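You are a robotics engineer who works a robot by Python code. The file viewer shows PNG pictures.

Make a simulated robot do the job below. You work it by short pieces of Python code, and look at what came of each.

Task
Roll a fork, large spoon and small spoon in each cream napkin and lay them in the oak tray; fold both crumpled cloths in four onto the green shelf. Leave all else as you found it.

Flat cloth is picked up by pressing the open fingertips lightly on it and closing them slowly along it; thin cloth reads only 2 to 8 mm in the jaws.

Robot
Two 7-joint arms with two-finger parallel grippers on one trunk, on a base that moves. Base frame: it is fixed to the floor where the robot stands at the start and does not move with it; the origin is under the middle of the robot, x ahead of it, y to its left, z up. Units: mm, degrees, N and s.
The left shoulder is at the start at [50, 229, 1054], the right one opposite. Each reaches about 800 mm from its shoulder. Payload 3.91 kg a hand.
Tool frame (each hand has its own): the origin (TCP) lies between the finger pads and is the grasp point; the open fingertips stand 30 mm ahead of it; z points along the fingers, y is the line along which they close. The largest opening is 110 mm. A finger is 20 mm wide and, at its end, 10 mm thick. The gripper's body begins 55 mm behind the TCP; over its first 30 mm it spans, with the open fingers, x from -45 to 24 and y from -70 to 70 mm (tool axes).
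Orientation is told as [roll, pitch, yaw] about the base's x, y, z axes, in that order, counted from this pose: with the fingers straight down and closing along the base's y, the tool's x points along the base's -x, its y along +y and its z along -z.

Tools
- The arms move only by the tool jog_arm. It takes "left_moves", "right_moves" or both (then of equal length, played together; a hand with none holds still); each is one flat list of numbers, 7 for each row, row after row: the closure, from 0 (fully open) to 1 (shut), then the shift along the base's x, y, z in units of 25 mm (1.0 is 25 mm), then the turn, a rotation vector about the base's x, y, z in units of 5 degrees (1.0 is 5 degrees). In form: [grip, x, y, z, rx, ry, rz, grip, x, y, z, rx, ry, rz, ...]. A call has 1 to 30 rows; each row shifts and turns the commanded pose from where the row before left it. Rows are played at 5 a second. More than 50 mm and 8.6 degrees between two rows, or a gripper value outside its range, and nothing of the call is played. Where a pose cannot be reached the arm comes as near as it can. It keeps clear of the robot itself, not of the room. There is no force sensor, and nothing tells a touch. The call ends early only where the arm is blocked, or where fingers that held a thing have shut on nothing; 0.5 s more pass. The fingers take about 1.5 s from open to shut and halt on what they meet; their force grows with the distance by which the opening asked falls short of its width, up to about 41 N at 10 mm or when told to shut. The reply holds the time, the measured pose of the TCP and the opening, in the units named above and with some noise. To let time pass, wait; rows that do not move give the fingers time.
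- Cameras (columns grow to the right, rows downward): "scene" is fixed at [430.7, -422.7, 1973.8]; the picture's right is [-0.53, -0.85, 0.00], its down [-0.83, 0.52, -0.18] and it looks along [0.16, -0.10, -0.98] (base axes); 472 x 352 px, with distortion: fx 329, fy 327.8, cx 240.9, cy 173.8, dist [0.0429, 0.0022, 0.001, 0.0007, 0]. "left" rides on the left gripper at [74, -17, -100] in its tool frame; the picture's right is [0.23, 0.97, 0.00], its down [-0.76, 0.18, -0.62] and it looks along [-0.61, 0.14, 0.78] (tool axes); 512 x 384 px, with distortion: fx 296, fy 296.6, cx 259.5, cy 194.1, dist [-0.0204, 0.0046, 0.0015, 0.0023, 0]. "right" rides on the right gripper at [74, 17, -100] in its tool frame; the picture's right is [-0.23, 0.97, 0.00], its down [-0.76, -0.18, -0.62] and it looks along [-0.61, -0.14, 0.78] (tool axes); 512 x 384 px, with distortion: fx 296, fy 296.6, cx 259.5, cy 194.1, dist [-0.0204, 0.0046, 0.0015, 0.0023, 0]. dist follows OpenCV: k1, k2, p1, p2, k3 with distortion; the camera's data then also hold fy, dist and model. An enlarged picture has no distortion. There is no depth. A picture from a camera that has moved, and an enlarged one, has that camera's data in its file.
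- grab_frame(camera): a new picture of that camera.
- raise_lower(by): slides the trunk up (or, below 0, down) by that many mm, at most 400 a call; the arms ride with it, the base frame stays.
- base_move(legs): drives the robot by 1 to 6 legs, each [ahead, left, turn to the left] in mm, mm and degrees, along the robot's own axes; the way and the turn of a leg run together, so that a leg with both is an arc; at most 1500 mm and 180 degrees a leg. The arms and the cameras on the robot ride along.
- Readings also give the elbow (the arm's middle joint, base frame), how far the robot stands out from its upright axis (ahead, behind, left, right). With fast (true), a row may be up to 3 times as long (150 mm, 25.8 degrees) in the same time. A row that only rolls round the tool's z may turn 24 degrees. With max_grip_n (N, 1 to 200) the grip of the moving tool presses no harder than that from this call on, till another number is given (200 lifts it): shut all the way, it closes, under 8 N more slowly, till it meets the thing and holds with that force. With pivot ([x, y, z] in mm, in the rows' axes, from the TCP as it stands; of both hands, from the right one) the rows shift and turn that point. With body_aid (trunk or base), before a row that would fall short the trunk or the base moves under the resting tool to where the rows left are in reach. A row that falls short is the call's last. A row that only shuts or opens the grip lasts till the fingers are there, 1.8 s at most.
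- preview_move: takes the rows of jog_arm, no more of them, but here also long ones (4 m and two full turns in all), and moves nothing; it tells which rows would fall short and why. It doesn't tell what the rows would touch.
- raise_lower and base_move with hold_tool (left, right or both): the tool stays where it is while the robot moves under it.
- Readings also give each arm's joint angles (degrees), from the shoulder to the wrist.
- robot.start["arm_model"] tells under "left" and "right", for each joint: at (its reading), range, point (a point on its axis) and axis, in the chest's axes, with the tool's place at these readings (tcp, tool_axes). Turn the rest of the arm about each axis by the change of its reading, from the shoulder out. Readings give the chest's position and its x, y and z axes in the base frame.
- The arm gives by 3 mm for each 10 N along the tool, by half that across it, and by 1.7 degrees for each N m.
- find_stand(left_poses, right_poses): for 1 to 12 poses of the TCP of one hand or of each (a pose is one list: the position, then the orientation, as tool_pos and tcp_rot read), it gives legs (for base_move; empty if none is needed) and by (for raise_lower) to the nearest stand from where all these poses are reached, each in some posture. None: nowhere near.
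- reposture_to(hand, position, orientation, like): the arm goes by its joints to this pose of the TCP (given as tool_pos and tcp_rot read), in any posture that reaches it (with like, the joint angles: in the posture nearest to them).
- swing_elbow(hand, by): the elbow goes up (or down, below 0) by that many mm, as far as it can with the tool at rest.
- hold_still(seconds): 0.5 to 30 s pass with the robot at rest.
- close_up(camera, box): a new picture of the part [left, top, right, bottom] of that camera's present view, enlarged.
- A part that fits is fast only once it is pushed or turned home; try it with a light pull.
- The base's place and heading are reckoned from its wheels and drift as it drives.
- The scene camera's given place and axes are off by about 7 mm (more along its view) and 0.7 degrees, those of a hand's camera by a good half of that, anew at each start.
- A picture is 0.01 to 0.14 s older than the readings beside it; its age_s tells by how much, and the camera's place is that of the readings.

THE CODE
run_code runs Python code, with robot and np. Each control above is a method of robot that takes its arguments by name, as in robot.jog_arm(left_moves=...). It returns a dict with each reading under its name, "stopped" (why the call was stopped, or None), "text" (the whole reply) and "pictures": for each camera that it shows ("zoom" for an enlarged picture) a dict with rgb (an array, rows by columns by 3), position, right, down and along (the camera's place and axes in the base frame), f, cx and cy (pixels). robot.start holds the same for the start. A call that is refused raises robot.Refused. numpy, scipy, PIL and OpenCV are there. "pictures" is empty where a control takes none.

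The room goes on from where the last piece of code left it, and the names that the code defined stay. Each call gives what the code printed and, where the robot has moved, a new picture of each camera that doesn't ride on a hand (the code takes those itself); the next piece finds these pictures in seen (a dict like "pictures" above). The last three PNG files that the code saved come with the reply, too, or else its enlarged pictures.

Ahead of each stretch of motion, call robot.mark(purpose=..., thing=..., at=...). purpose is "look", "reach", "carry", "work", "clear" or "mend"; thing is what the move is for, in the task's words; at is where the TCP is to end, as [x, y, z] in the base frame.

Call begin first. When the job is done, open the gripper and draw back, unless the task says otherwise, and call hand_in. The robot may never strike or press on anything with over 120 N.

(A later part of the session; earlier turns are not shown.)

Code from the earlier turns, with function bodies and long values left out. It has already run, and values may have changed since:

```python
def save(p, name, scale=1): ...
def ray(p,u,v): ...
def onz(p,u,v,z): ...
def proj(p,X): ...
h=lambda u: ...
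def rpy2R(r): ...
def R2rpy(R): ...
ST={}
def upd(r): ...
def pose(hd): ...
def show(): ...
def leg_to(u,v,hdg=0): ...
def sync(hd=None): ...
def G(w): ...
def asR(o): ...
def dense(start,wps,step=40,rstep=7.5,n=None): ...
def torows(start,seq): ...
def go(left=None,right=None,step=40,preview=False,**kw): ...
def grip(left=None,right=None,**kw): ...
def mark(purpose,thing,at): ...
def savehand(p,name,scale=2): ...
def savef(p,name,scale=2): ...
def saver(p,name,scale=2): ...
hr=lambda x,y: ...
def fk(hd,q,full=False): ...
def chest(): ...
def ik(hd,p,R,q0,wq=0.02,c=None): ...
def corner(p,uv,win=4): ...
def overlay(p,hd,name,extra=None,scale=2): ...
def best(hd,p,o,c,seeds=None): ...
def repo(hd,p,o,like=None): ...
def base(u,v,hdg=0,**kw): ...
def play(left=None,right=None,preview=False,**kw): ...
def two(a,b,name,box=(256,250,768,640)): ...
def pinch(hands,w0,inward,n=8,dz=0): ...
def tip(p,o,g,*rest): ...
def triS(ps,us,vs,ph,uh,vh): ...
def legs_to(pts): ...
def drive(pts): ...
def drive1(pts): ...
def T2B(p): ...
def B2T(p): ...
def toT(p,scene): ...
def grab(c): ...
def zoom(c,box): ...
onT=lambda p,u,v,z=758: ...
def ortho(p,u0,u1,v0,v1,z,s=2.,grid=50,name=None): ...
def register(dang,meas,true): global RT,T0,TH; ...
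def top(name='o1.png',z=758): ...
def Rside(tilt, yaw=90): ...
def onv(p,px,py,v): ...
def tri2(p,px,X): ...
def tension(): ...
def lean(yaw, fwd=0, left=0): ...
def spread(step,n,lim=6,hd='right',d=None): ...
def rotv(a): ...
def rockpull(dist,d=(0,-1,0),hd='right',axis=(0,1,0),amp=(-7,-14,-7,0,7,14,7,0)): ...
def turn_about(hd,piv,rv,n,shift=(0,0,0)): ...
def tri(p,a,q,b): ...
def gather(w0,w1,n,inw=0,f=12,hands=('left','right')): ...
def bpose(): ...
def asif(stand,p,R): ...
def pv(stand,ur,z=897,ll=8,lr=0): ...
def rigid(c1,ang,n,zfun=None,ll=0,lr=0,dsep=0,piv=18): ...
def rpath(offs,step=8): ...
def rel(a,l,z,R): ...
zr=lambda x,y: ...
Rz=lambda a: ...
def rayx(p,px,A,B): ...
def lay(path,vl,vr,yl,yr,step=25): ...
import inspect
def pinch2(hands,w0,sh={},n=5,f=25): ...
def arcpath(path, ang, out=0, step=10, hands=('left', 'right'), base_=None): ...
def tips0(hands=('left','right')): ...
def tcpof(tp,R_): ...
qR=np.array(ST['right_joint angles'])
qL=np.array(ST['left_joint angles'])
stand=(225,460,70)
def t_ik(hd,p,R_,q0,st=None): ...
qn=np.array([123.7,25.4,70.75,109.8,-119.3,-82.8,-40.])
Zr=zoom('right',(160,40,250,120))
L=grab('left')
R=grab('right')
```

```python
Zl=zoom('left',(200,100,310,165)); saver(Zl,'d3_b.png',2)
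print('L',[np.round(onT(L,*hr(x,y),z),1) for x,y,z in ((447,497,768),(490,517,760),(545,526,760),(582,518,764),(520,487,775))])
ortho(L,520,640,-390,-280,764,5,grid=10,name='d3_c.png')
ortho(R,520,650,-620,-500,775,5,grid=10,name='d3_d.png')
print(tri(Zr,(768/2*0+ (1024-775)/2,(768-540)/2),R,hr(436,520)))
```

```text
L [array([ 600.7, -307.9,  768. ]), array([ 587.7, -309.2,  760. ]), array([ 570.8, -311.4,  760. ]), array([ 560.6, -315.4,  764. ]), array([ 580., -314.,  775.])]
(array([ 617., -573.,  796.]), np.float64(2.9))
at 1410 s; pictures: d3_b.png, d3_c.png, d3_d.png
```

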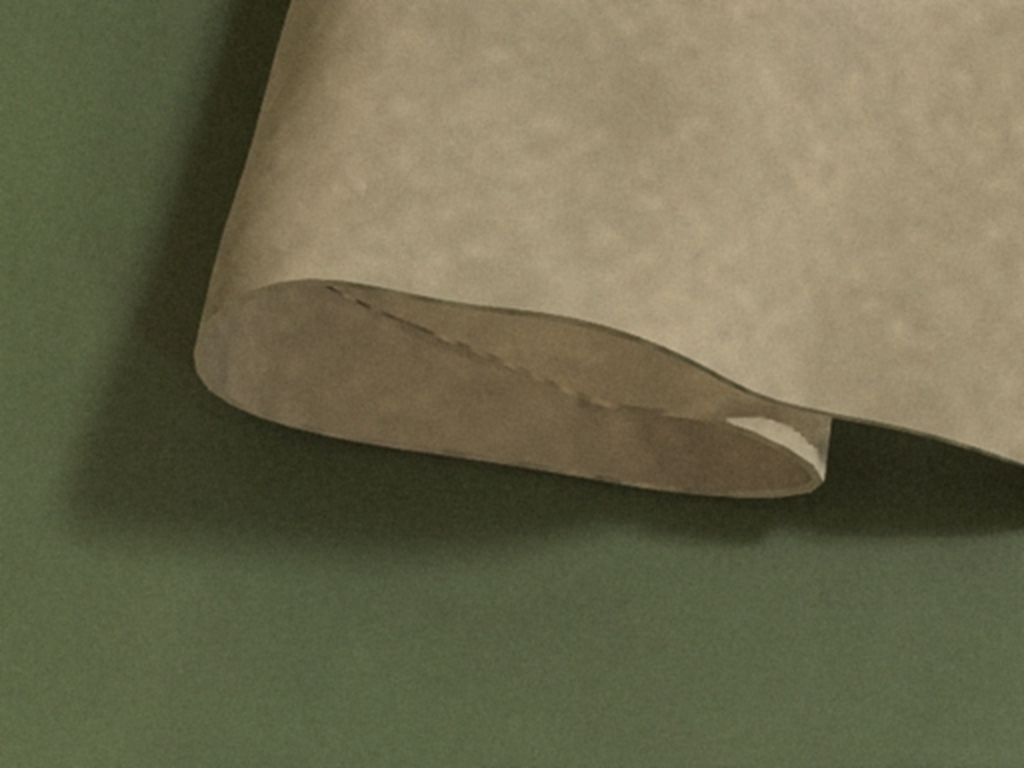

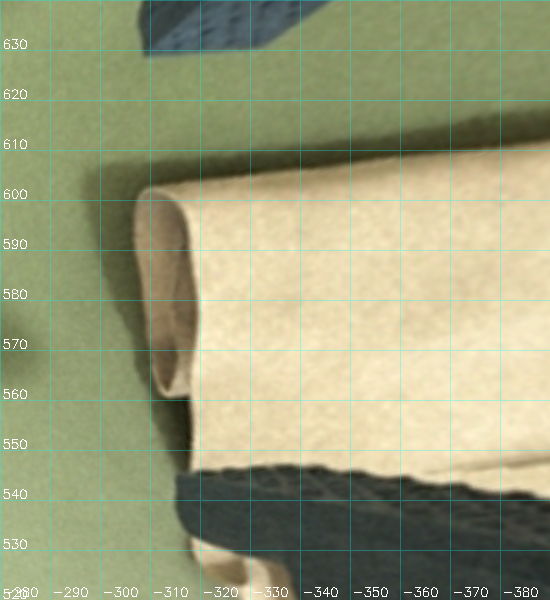

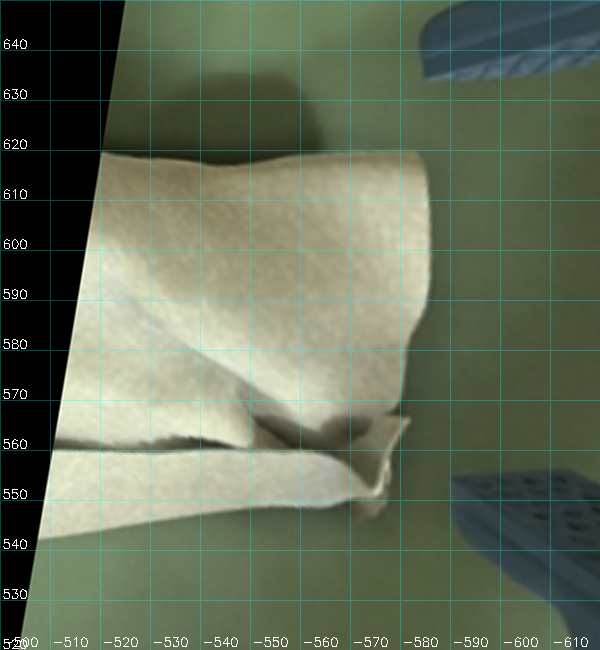

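```python
go(left=[((582,-322,808),lean(274),G(60),15),((582,-326,791),lean(274),G(60),8)],
   right=[((602,-572,815),lean(274),G(56),15),((602,-570.5,793.3),lean(274),G(56),8)])
L=grab('left');R=grab('right');two(L,R,'d3_e.png')
Z=zoom('scene',(255,180,345,250))
ortho(Z,490,680,-620,-290,770,3,grid=20,name='d3_f.png')
```

```text
NOTE ["left joints allow a turn about the tool's z of: [330.0, -20.0]", "right joints allow a turn about the tool's z of: [210.0, -130.0]"]
left at [ 581.1 -325.4  791.4] [ -0.5   0.  -85.8] w 59.7 err [-0.9  0.6  0.4] 0.5
right at [ 601.7 -571.3  793.6] [  0.2  -0.3 -86.1] w 55.8 err [-0.3 -0.8  0.3] 0.4
at 1411 s; pictures: scene, d3_e.png, d3_f.png
```

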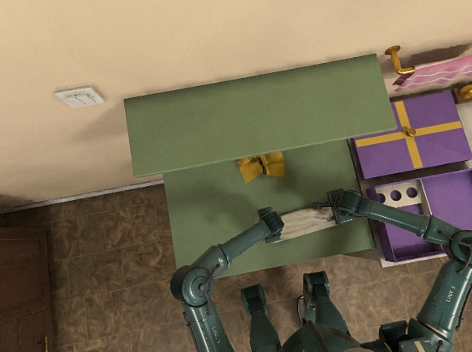

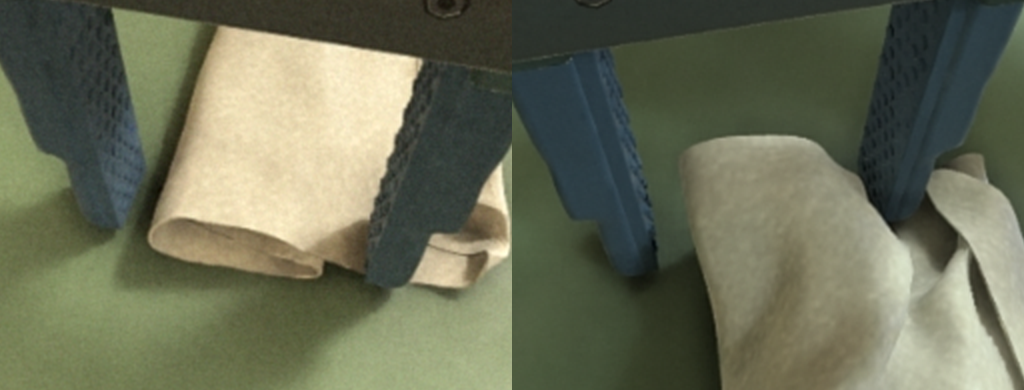

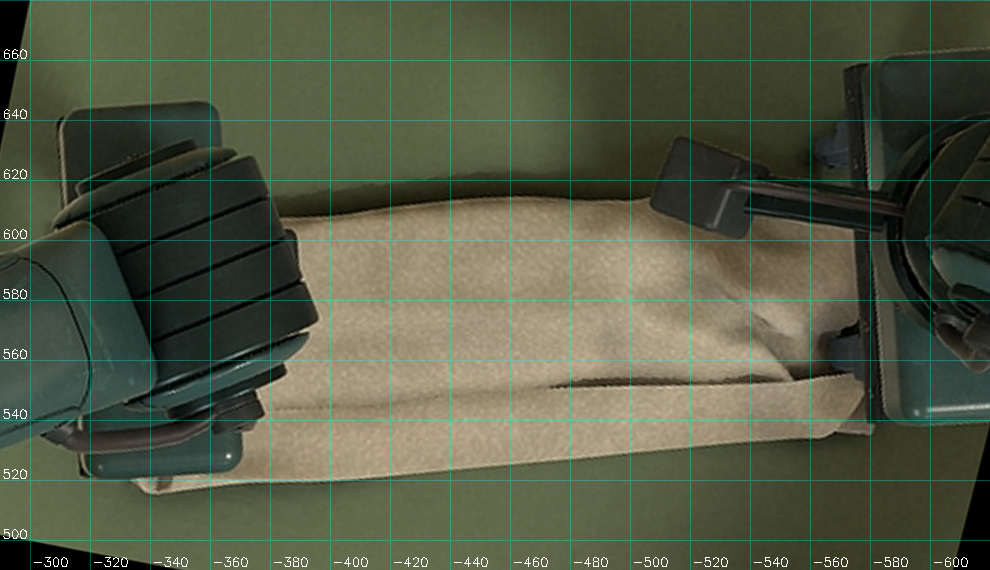

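```python
gather({'left':60,'right':56},22,8,inw=0,f=14)
L=grab('left');R=grab('right');two(L,R,'d3_g.png')
Zr=zoom('right',(190,70,330,175)); saver(Zr,'d3_h.png',2)
```

```text
NOTE ["left joints allow a turn about the tool's z of: [330.0, -20.0]", "right joints allow a turn about the tool's z of: [210.0, -130.0]"]
left at [ 581.2 -325.3  791.7] [ -0.5   0.  -85.8] w 20.8 err [-0.8  0.7  0.7] 0.5
right at [ 601.7 -571.3  793.6] [  0.1  -0.2 -86.1] w 20.5 err [-0.3 -0.8  0.3] 0.2
at 1419 s; pictures: scene, d3_g.png, d3_h.png
```

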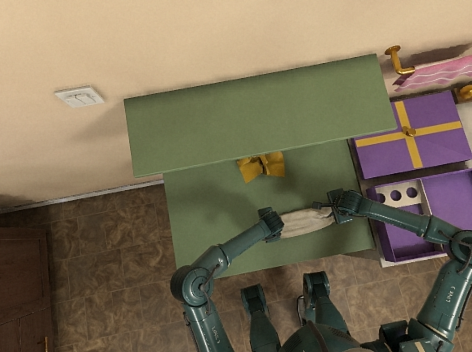

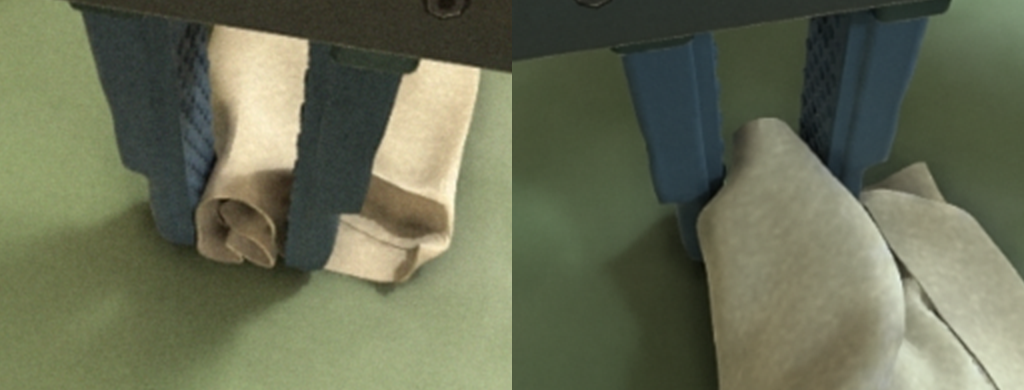

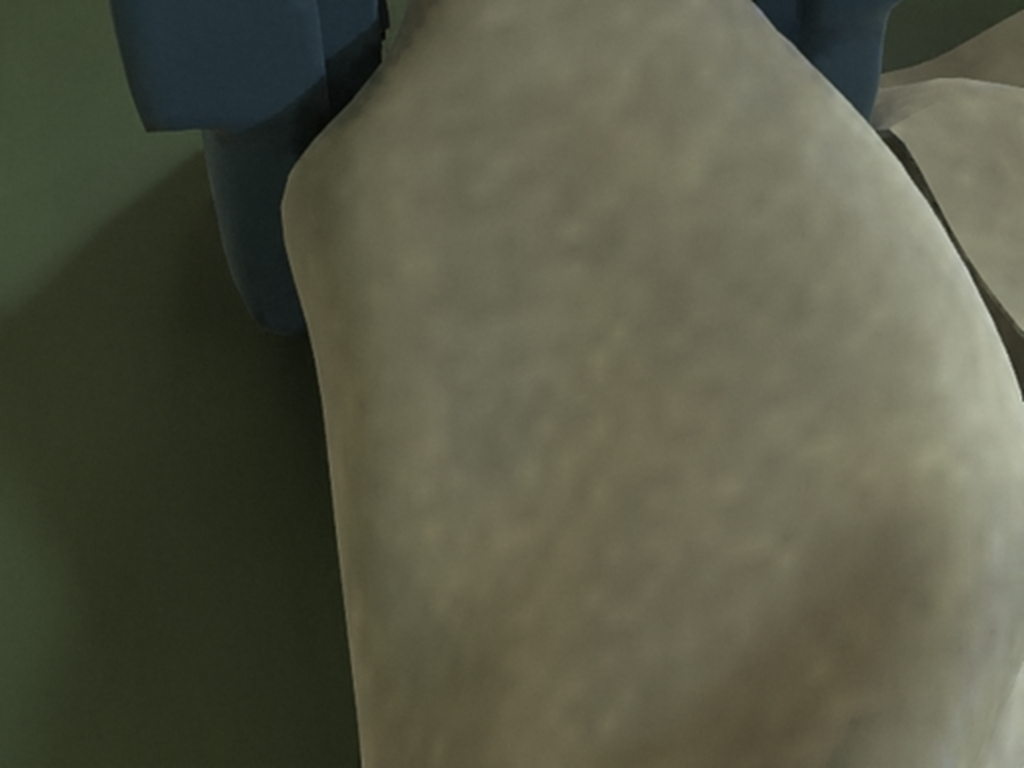

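```python
grip(left=1.0,right=1.0,max_grip_n=14)
L=grab('left');R=grab('right');two(L,R,'d3_i.png')
Z=zoom('scene',(255,180,345,250))
ortho(Z,490,680,-620,-290,770,3,grid=20,name='d3_j.png')
```

```text
NOTE ["left joints allow a turn about the tool's z of: [330.0, -20.0]", "right joints allow a turn about the tool's z of: [210.0, -130.0]"]
left at [ 580.9 -325.   791.8] [ -0.4  -0.1 -85.8] w 4.3 err [-1.1  1.   0.8] 0.5
right at [ 602.1 -572.   793.7] [  0.1  -0.1 -86.1] w 2.6 err [ 0.1 -1.5  0.4] 0.2
at 1422 s; pictures: scene, d3_i.png, d3_j.png
```

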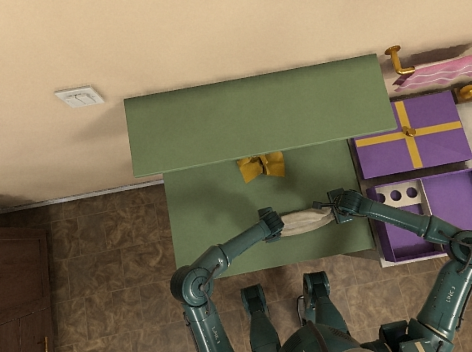

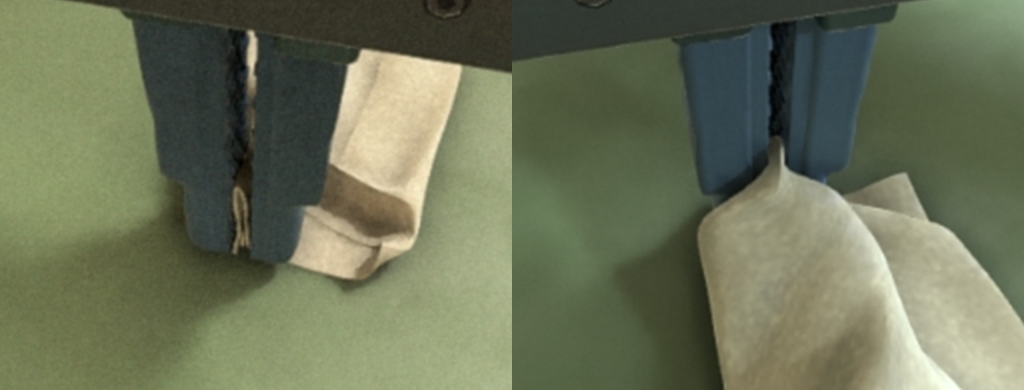

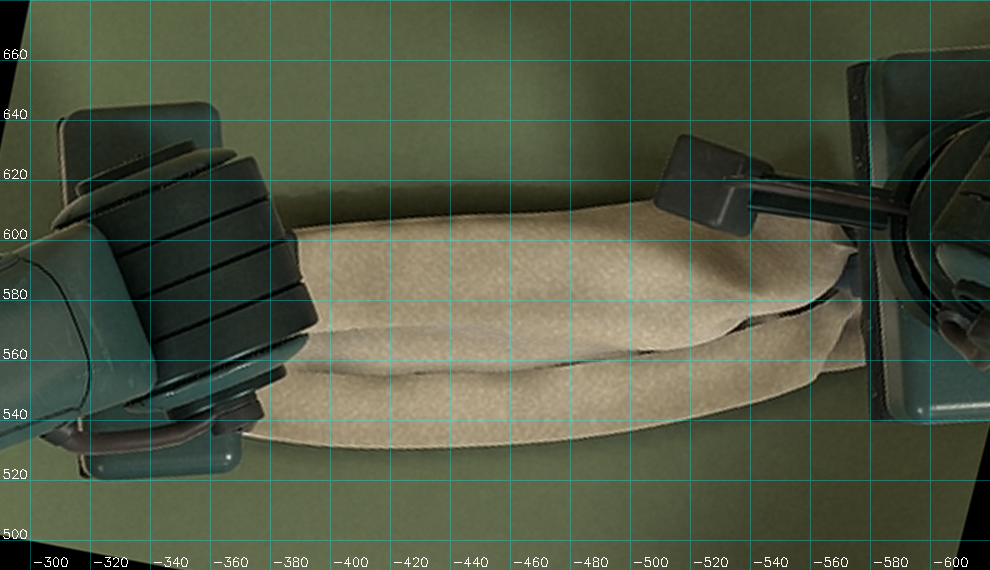

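```python
mark('carry','rolled napkin to oak tray',(218,1051,900))
play(**rpath([(0,0,12),(0,0,30),(-4,0,55)],step=5),max_grip_n=14)
print(tension())
L=grab('left');R=grab('right');saver(L,'d3_k.png');saver(R,'d3_l.png')
Z=zoom('scene',(255,180,345,250))
ortho(Z,490,680,-620,-290,820,3,grid=20,name='d3_m.png')
```

```text
NOTE ["left joints allow a turn about the tool's z of: [330.0, -30.0]", "right joints allow a turn about the tool's z of: [220.0, -130.0]"]
left at [ 577.7 -324.9  846.3] [ -0.5  -0.1 -85.8] w 4.3 err [-0.3  1.1  0.3] 0.5
right at [ 598.  -571.8  847.8] [  0.1  -0.2 -86.1] w 2.6 err [-0.  -1.3 -0.5] 0.2
-2.4153023198349883
at 1425 s; pictures: scene, d3_k.png, d3_l.png, d3_m.png
```

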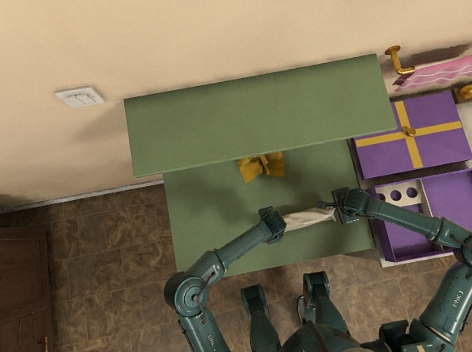

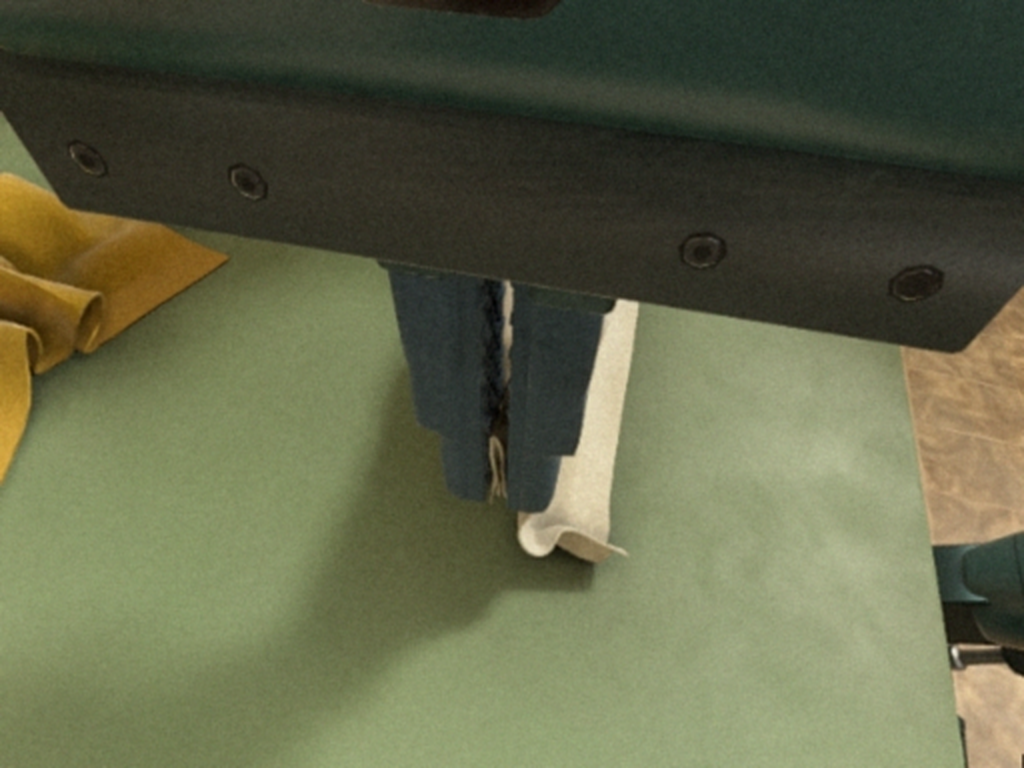

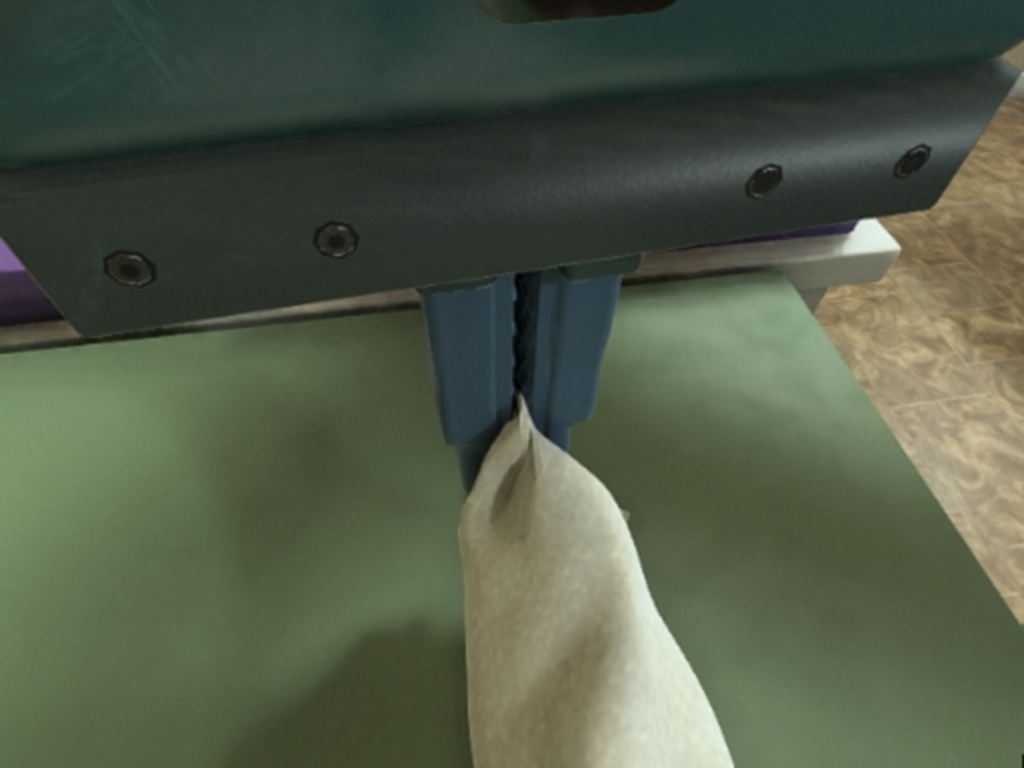

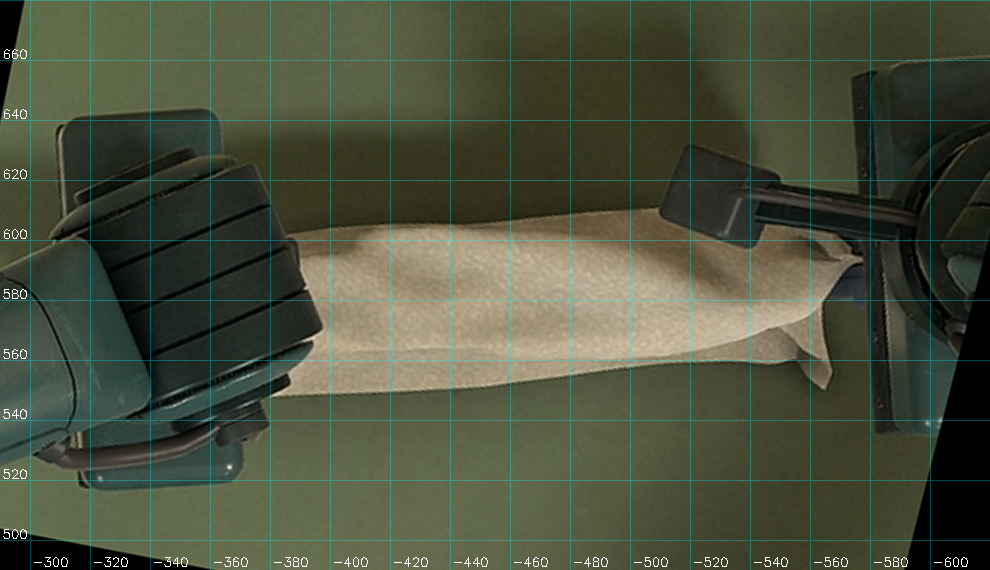

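```python
bp=bpose(); print(bp)
c1=rel(435,0,1022,np.eye(3))[0]; print(c1)
Lq,Rq=rigid(c1,-2.7,20)
play(left=Lq,right=Rq,max_grip_n=14)
print(tension())
R=grab('right');saver(R,'d3_n.png')
Z=zoom('scene',(225,175,345,270)); save(Z,'d3_o.png')
```

```text
(array([ 130.8, -385.1]), np.float64(1.3000000000000043))
[ 565.6 -375.3 1022. ]
NOTE ["left joints allow a turn about the tool's z of: [330.0, -40.0]", "right joints allow a turn about the tool's z of: [220.0, -150.0]"]
left at [ 560.5 -251.7 1021. ] [ -0.1   0.3 -88.7] w 4.3 err [-0.9  1.   0.2] 0.3
right at [ 569.8 -499.4 1023.3] [  0.1   0.1 -88.5] w 2.6 err [-0.  -1.6  0.1] 0.2
-2.589172116028121
at 1429 s; pictures: scene, d3_n.png, d3_o.png
```

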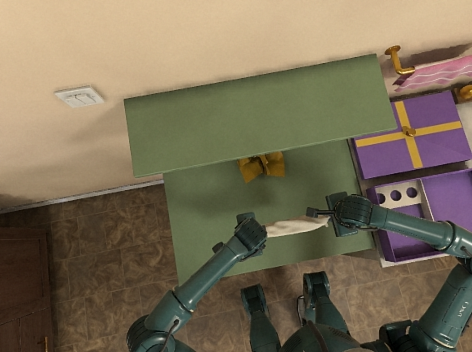

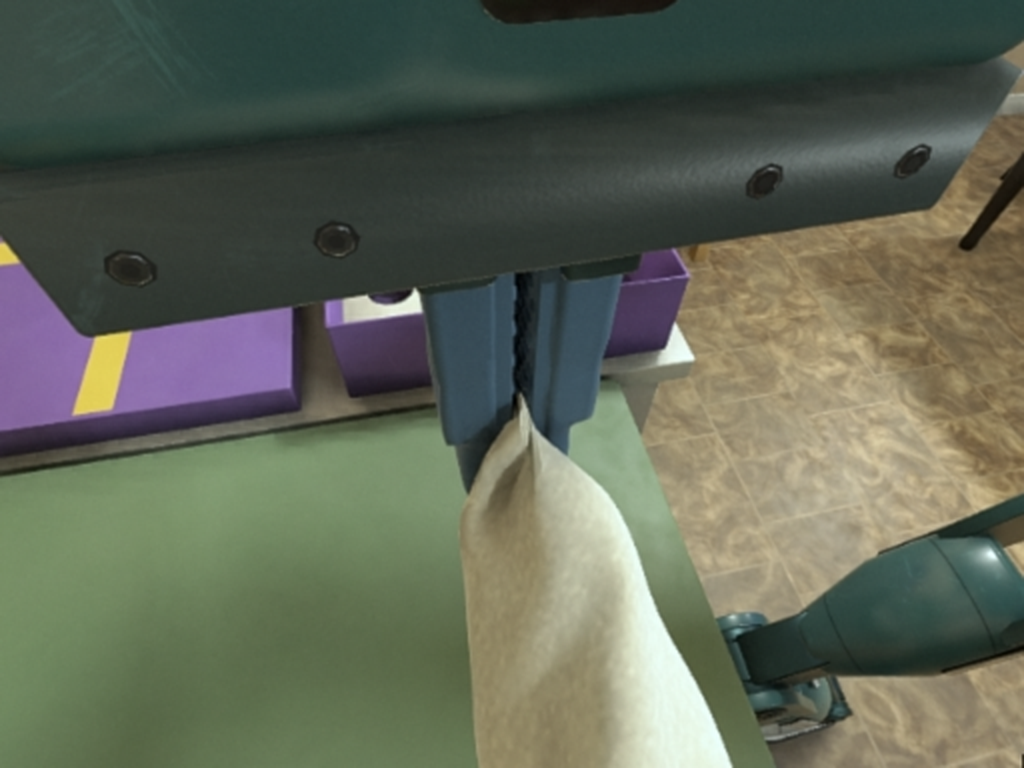

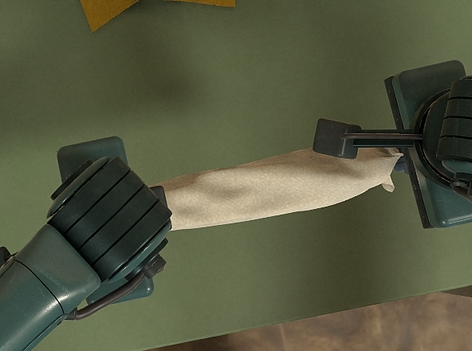

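```python
drive1([(50,-125,20)])
R=grab('right');L=grab('left');two(L,R,'d3_p.png')
```

```text
left [ 412.8  139.2 1020.5] [ -0.1   0.3 -69.6] w 4.0 q [132.7, 29.3, -116.6, 98.3, -54.3, 83.6, 148.0] elb [ 166.2  307.5 1234.9]
right [ 503.1  -91.7 1022.7] [  0.1   0.  -69.4] w 2.6 q [120.5, 33.6, -100.5, 97.8, -64.2, 93.4, -27.6] elb [ 448.9 -386.9 1185.9]
base [  48.9 -119.6] 20.7 chest z 1052.1 t 1447.8 stopped None out [490.0, 300.0, 440.0, 450.0]
at 1448 s; pictures: scene, d3_p.png
```

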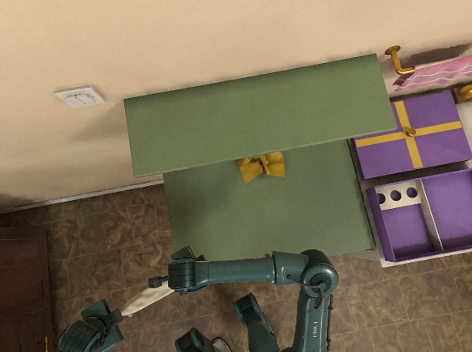

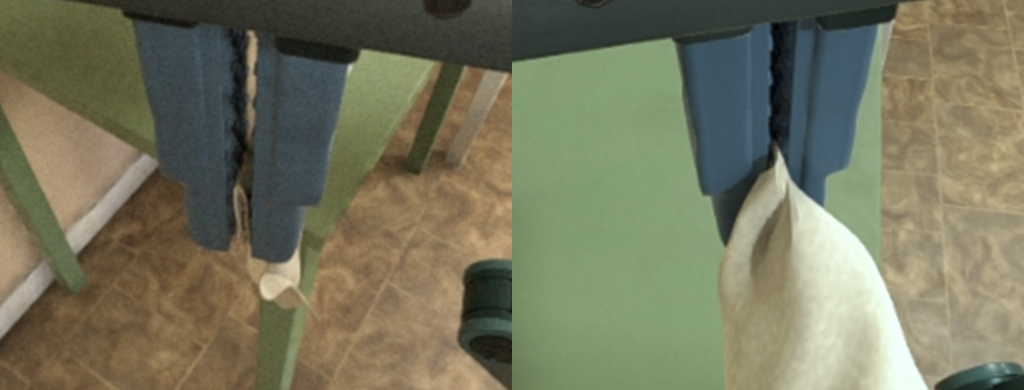

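```python
Z=zoom('scene',(100,255,200,330)); save(Z,'d3_q.png')
drive1([(120,230,58)])
R=grab('right');L=grab('left');two(L,R,'d3_r.png')
```

```text
left [ 255.4  648.7 1020.8] [ -0.1   0.3 -32.4] w 4.0 q [132.7, 29.3, -116.6, 98.3, -54.3, 83.6, 148.0] elb [ -43.5  634.5 1235.3]
right [ 466.6  519.2 1022.6] [  0.1   0.1 -32.2] w 2.6 q [120.5, 33.6, -100.5, 97.8, -64.2, 93.4, -27.6] elb [ 600.5  251.5 1186. ]
base [124.1 218.3] 57.5 chest z 1052.0 t 1472.2 stopped None out [490.0, 300.0, 430.0, 450.0]
at 1472 s; pictures: scene, d3_q.png, d3_r.png
```

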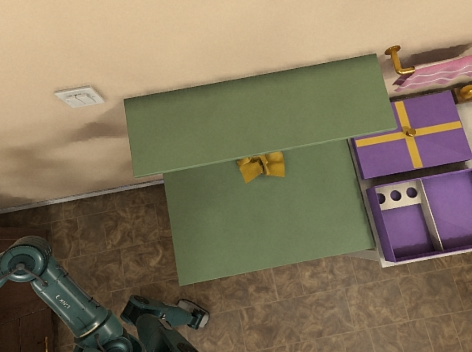

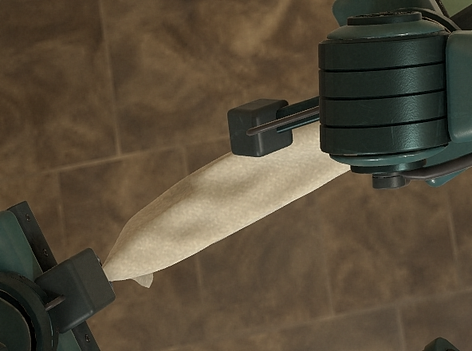

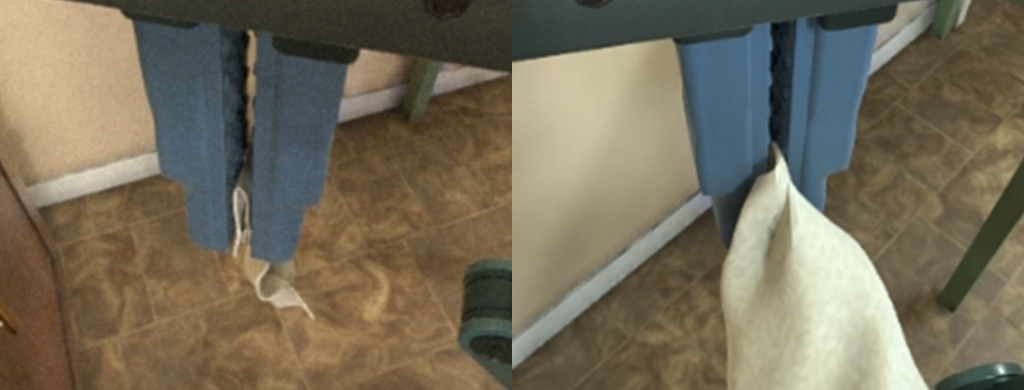

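```python
saver(L,'d3_s0.png')
drive1([(218,452,70)])
R=grab('right');L=grab('left');saver(L,'d3_s.png');saver(R,'d3_t.png')
```

```text
left [ 250.6  899.2 1020.6] [ -0.1   0.3 -19.8] w 4.0 q [132.7, 29.3, -116.6, 98.3, -54.4, 83.6, 148.0] elb [ -38.1  820.  1235.1]
right [ 485.2  819.2 1022.3] [  0.1   0.  -19.6] w 2.6 q [120.5, 33.6, -100.5, 97.8, -64.2, 93.4, -27.6] elb [ 675.2  587.  1186. ]
base [218.9 453.6] 70.2 chest z 1052.4 t 1474.9 stopped None out [490.0, 300.0, 430.0, 450.0]
at 1475 s; pictures: scene, d3_s0.png, d3_s.png, d3_t.png
```

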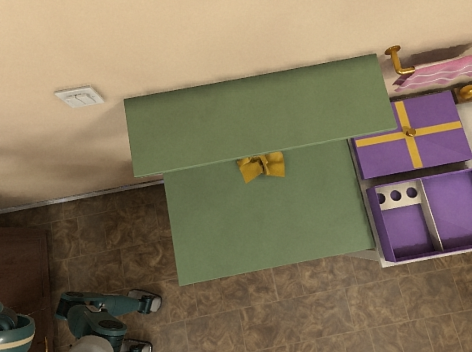

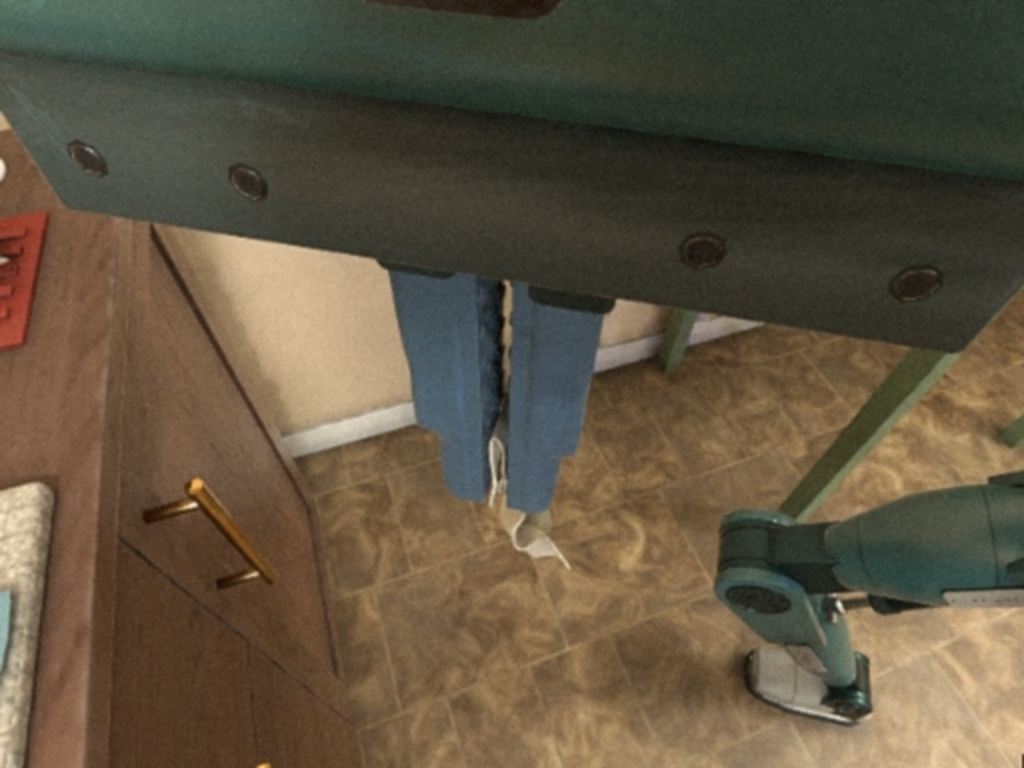

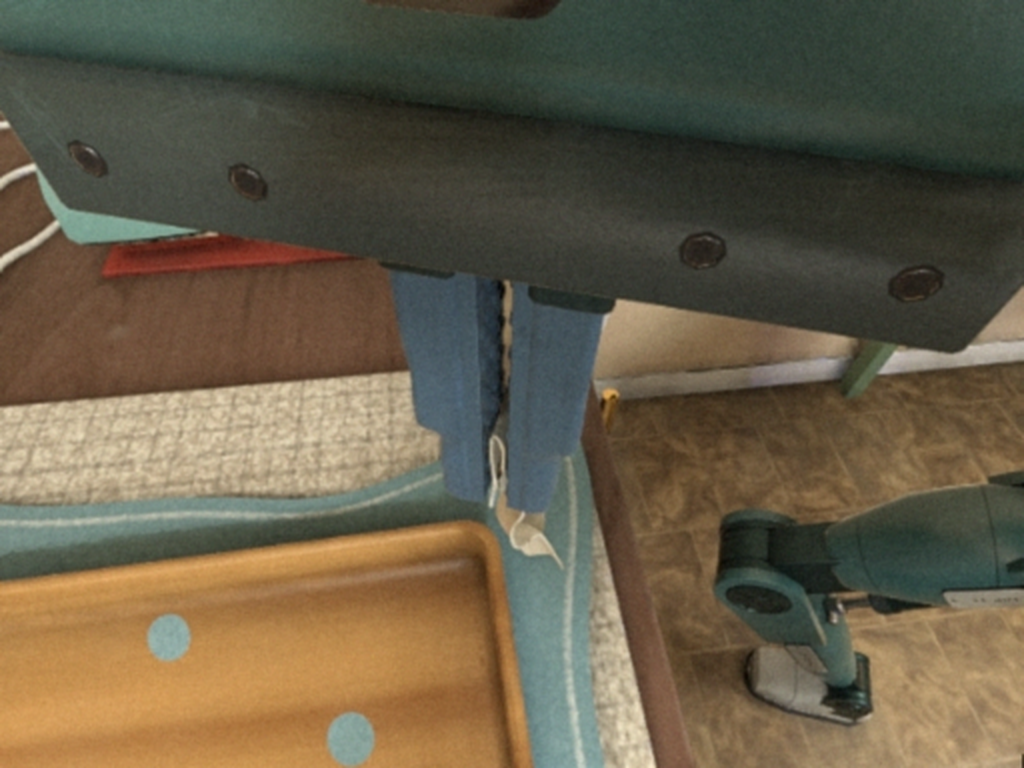

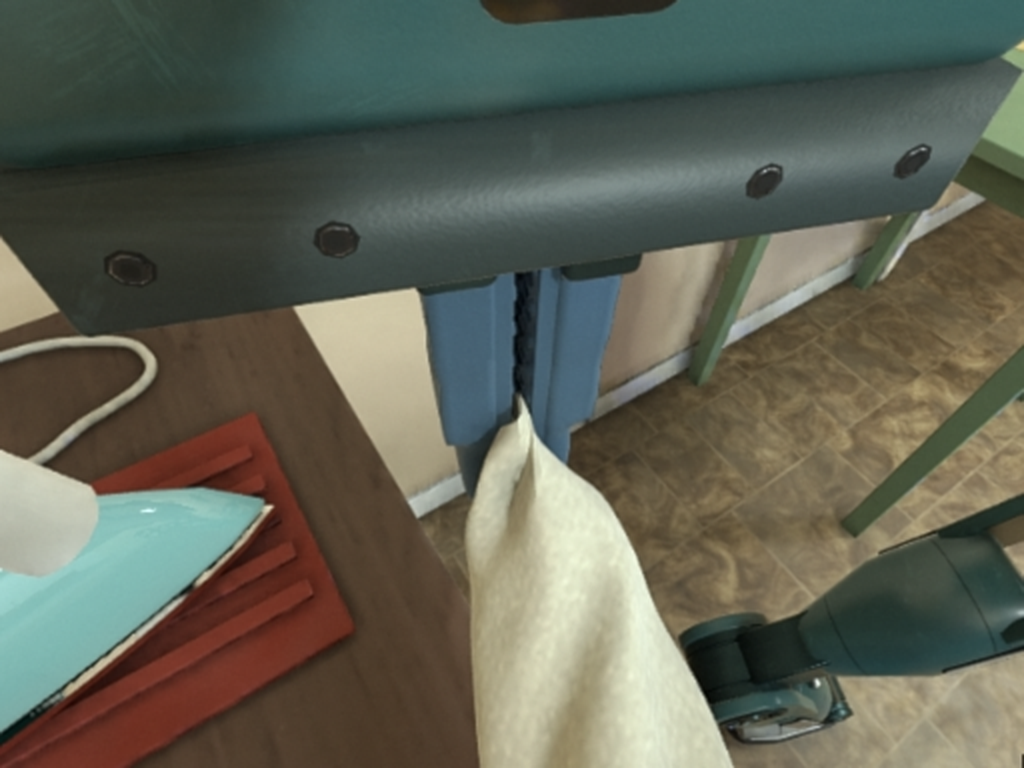

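```python
for x,y in ((470,520),(300,542),(0,582),(500,545),(528,760)):
    print(np.round(onT(L,*hr(x,y),890),1))
ortho(L,120,360,820,1160,888,3,grid=20,name='d3_u.png')
```

```text
[284.6 910.3 890. ]
[282.9 980.2 890. ]
[ 279.1 1096.4  890. ]
[272.2 899.  890. ]
[196.7 898.1 890. ]
at 1475 s; pictures: d3_u.png
```

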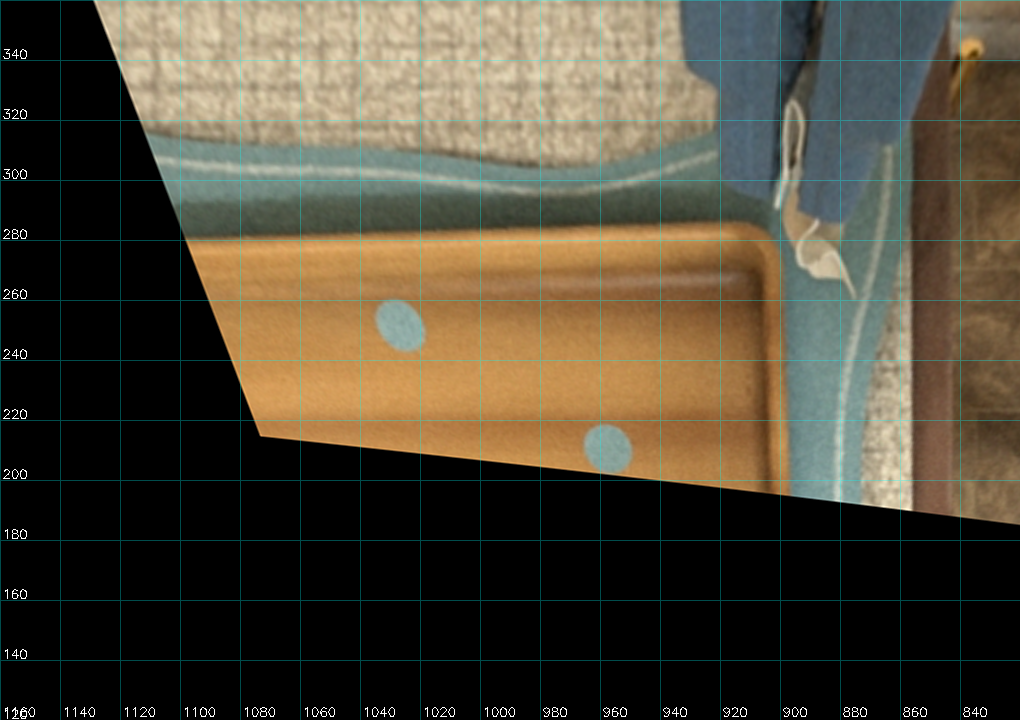

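```python
pl=pose('left')[0];pr=pose('right')[0];ax=(pl-pr);ax[2]=0;ax/=np.linalg.norm(ax);nr=np.array([-ax[1],ax[0],0])
o=np.array(L['position'])
for px in ((562,568),(530,552),(515,535),(497,437),(495,505)):
    P=onT(L,*hr(*px),900); d=P-o
    for off in (4,12):
        t=((pl+ax*off-o)@ax)/(d@ax); Q=o+t*d
        print(px,off,'side',round((Q-pl)@nr,1),'dz',round(Q[2]-pl[2],1))
print(np.degrees(np.arctan2(ax[1],ax[0])))
Lq,Rq=rigid(np.array([262,1052,1002.]),-69.5,22,ll=10,dsep=0)
play(left=Lq,right=Rq,preview=True)
print(Lq[-1][0],Rq[-1][0],Lq[10][0],Rq[10][0])
```

```text
(562, 568) 4 side 18.4 dz -77.9
(562, 568) 12 side 17.9 dz -57.2
(530, 552) 4 side 8.1 dz -70.6
(530, 552) 12 side 8.8 dz -50.7
(515, 535) 4 side 3.3 dz -60.4
(515, 535) 12 side 4.6 dz -41.7
(497, 437) 4 side -1.6 dz -10.0
(497, 437) 12 side 0.3 dz 2.9
(495, 505) 4 side -2.4 dz -43.7
(495, 505) 12 side -0.4 dz -26.9
161.15095940183616
PREVIEW left hand would fall short: row 18, 19, 20 (row 18: the arm is stretched; short by 5.0 mm and 1.0 degrees; the last pose is in reach with the trunk moved by 150.0 mm; with body_aid the robot looks for a place from which the rows are in reach)
[ 258.5 1172.7 1000.9] [ 265.6  928.1 1002.9] [ 242.3 1054.1 1010.8] [ 388.5  855.9 1012.6]
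at 1477 s; pictures: scene
```

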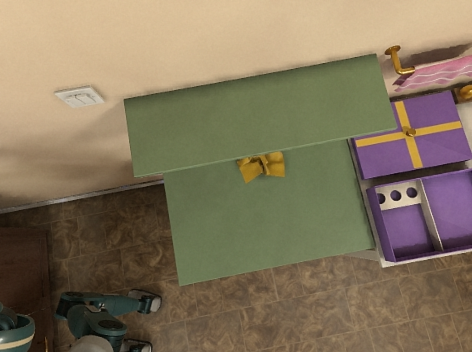

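```python
Lq,Rq=rigid(np.array([262,1036,992.]),-69.5,22,ll=14,dsep=0)
def ext(Lq,Rq,offs,step=7):
    L2=list(Lq);R2=list(Rq)
    pts=[np.zeros(3)]+[np.array(o,float) for o in offs]
    for a,b in zip(pts[:-1],pts[1:]):
        n=max(1,int(np.ceil(np.linalg.norm(b-a)/step)))
        for i in range(1,n+1):
            d=a+(b-a)*i/n
            L2.append((Lq[-1][0]+d,Lq[-1][1],1.0));R2.append((Rq[-1][0]+d,Rq[-1][1],1.0))
    return L2,R2
L2,R2=ext(Lq,Rq,[(5,8,-30),(-12,14,-48),(-32,16,-60),(-44,16,-72),(-35,16,-92)],step=40)
print(len(L2))
play(left=L2,right=R2,preview=True)
```

```text
27
PREVIEW every row is in reach
at 1477 s; pictures: scene
```

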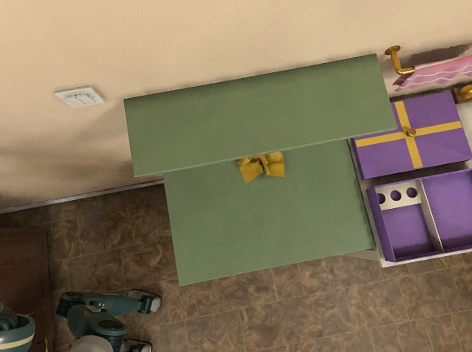

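```python
play(left=Lq,right=Rq,max_grip_n=14)
print(tension())
R=grab('right');L=grab('left');saver(L,'d3_v.png');saver(R,'d3_w.png')
ortho(L,60,340,860,1260,888,2.5,grid=20,name='d3_x.png')
```

```text
NOTE ["left joints allow a turn about the tool's z of: [210.0, -130.0]", "right joints allow a turn about the tool's z of: [140.0, -220.0]"]
left at [ 258.6 1155.9  990.7] [ -0.3  14.3 -89.5] w 4.0 err [0.  0.4 0.1] 0.2
right at [265.4 912.  993.6] [  0.3   0.1 -88.8] w 2.6 err [-0.2 -0.2  0.7] 0.4
-0.5701468606061675
at 1483 s; pictures: scene, d3_v.png, d3_w.png, d3_x.png
```

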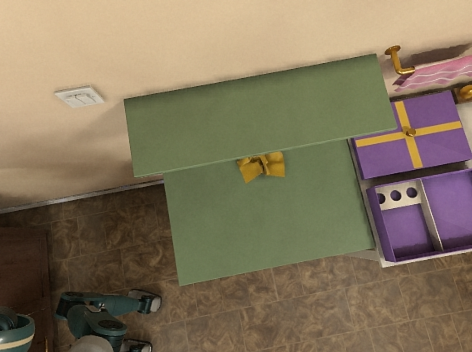

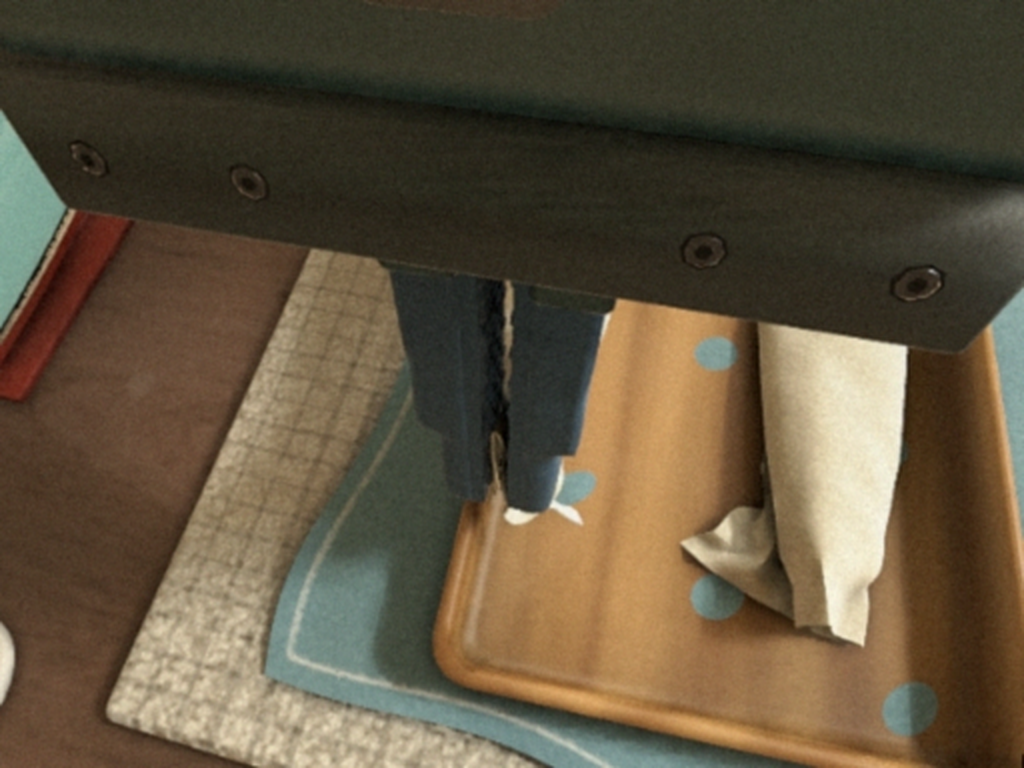

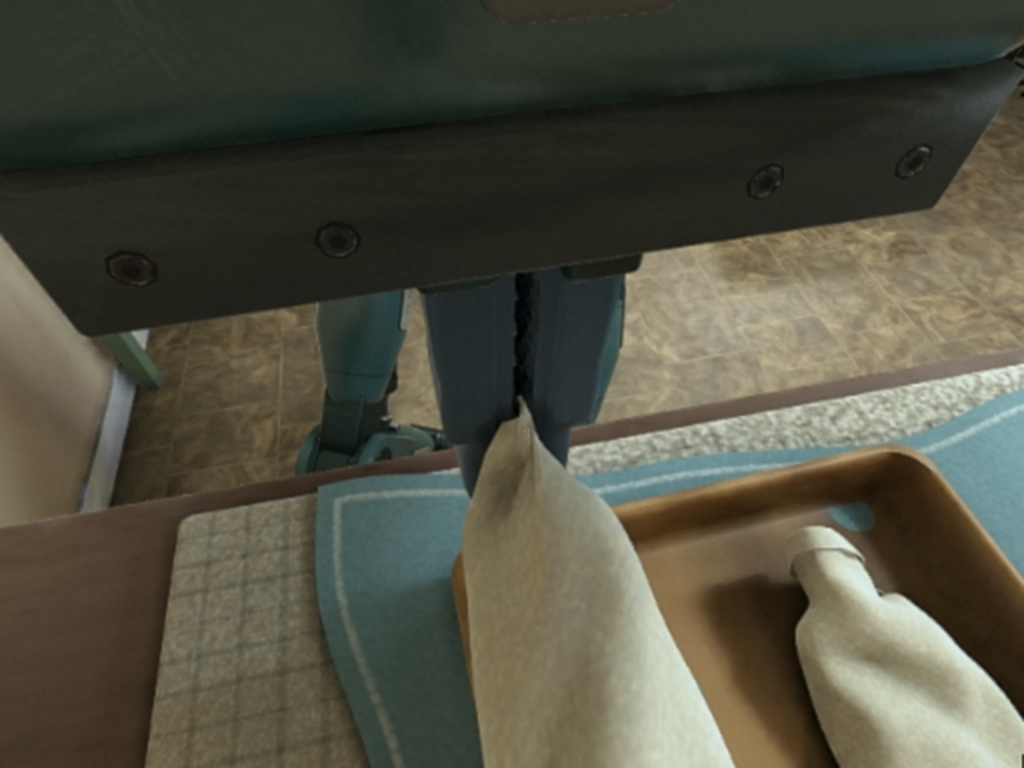

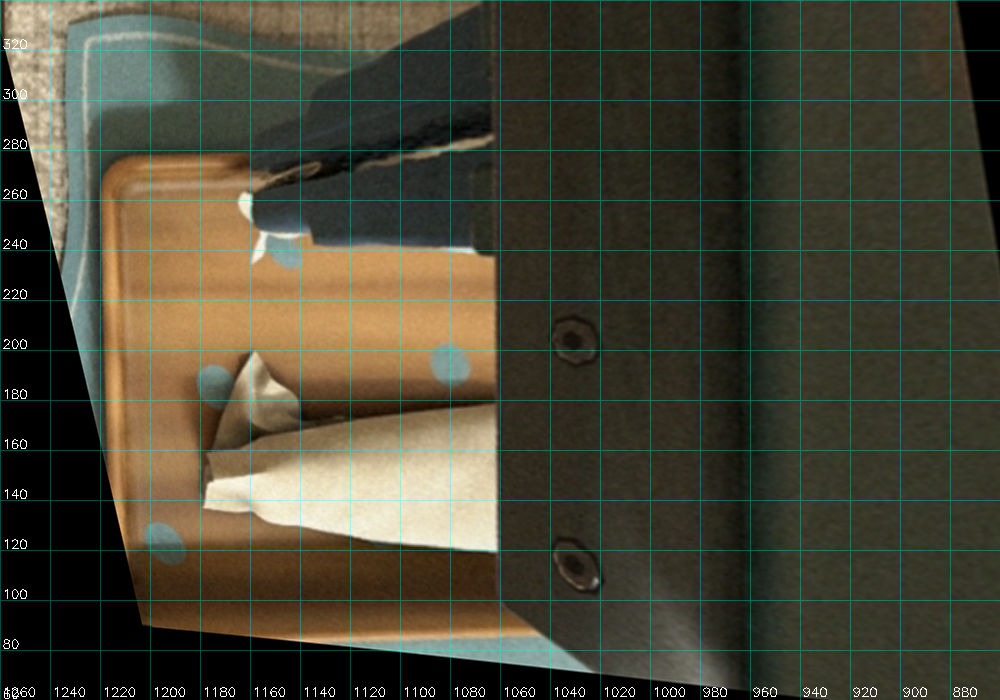

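```python
print([np.round(onT(R,*hr(x,y),890),1) for x,y in ((620,507),(880,446),(452,570))])
play(**rpath([(4,8,-28),(-10,15,-46),(-26,17,-57),(-44,17,-68)],step=6),max_grip_n=14)
R=grab('right');L=grab('left');saver(L,'d3_y.png');saver(R,'d3_z.png')
```

```text
[array([218.1, 896.4, 890. ]), array([106.2, 893.5, 890. ]), array([283.4, 906.9, 890. ])]
NOTE ["left joints allow a turn about the tool's z of: [210.0, -130.0]", "right joints allow a turn about the tool's z of: [100.0, -220.0]"]
left at [ 214.9 1172.4  923.2] [ -0.4  14.2 -89.5] w 4.0 err [ 0.4 -0.1  0.6] 0.2
right at [221.7 928.7 925.4] [  0.3   0.  -88.7] w 2.6 err [ 0.2 -0.4  0.5] 0.4
at 1486 s; pictures: scene, d3_y.png, d3_z.png
```

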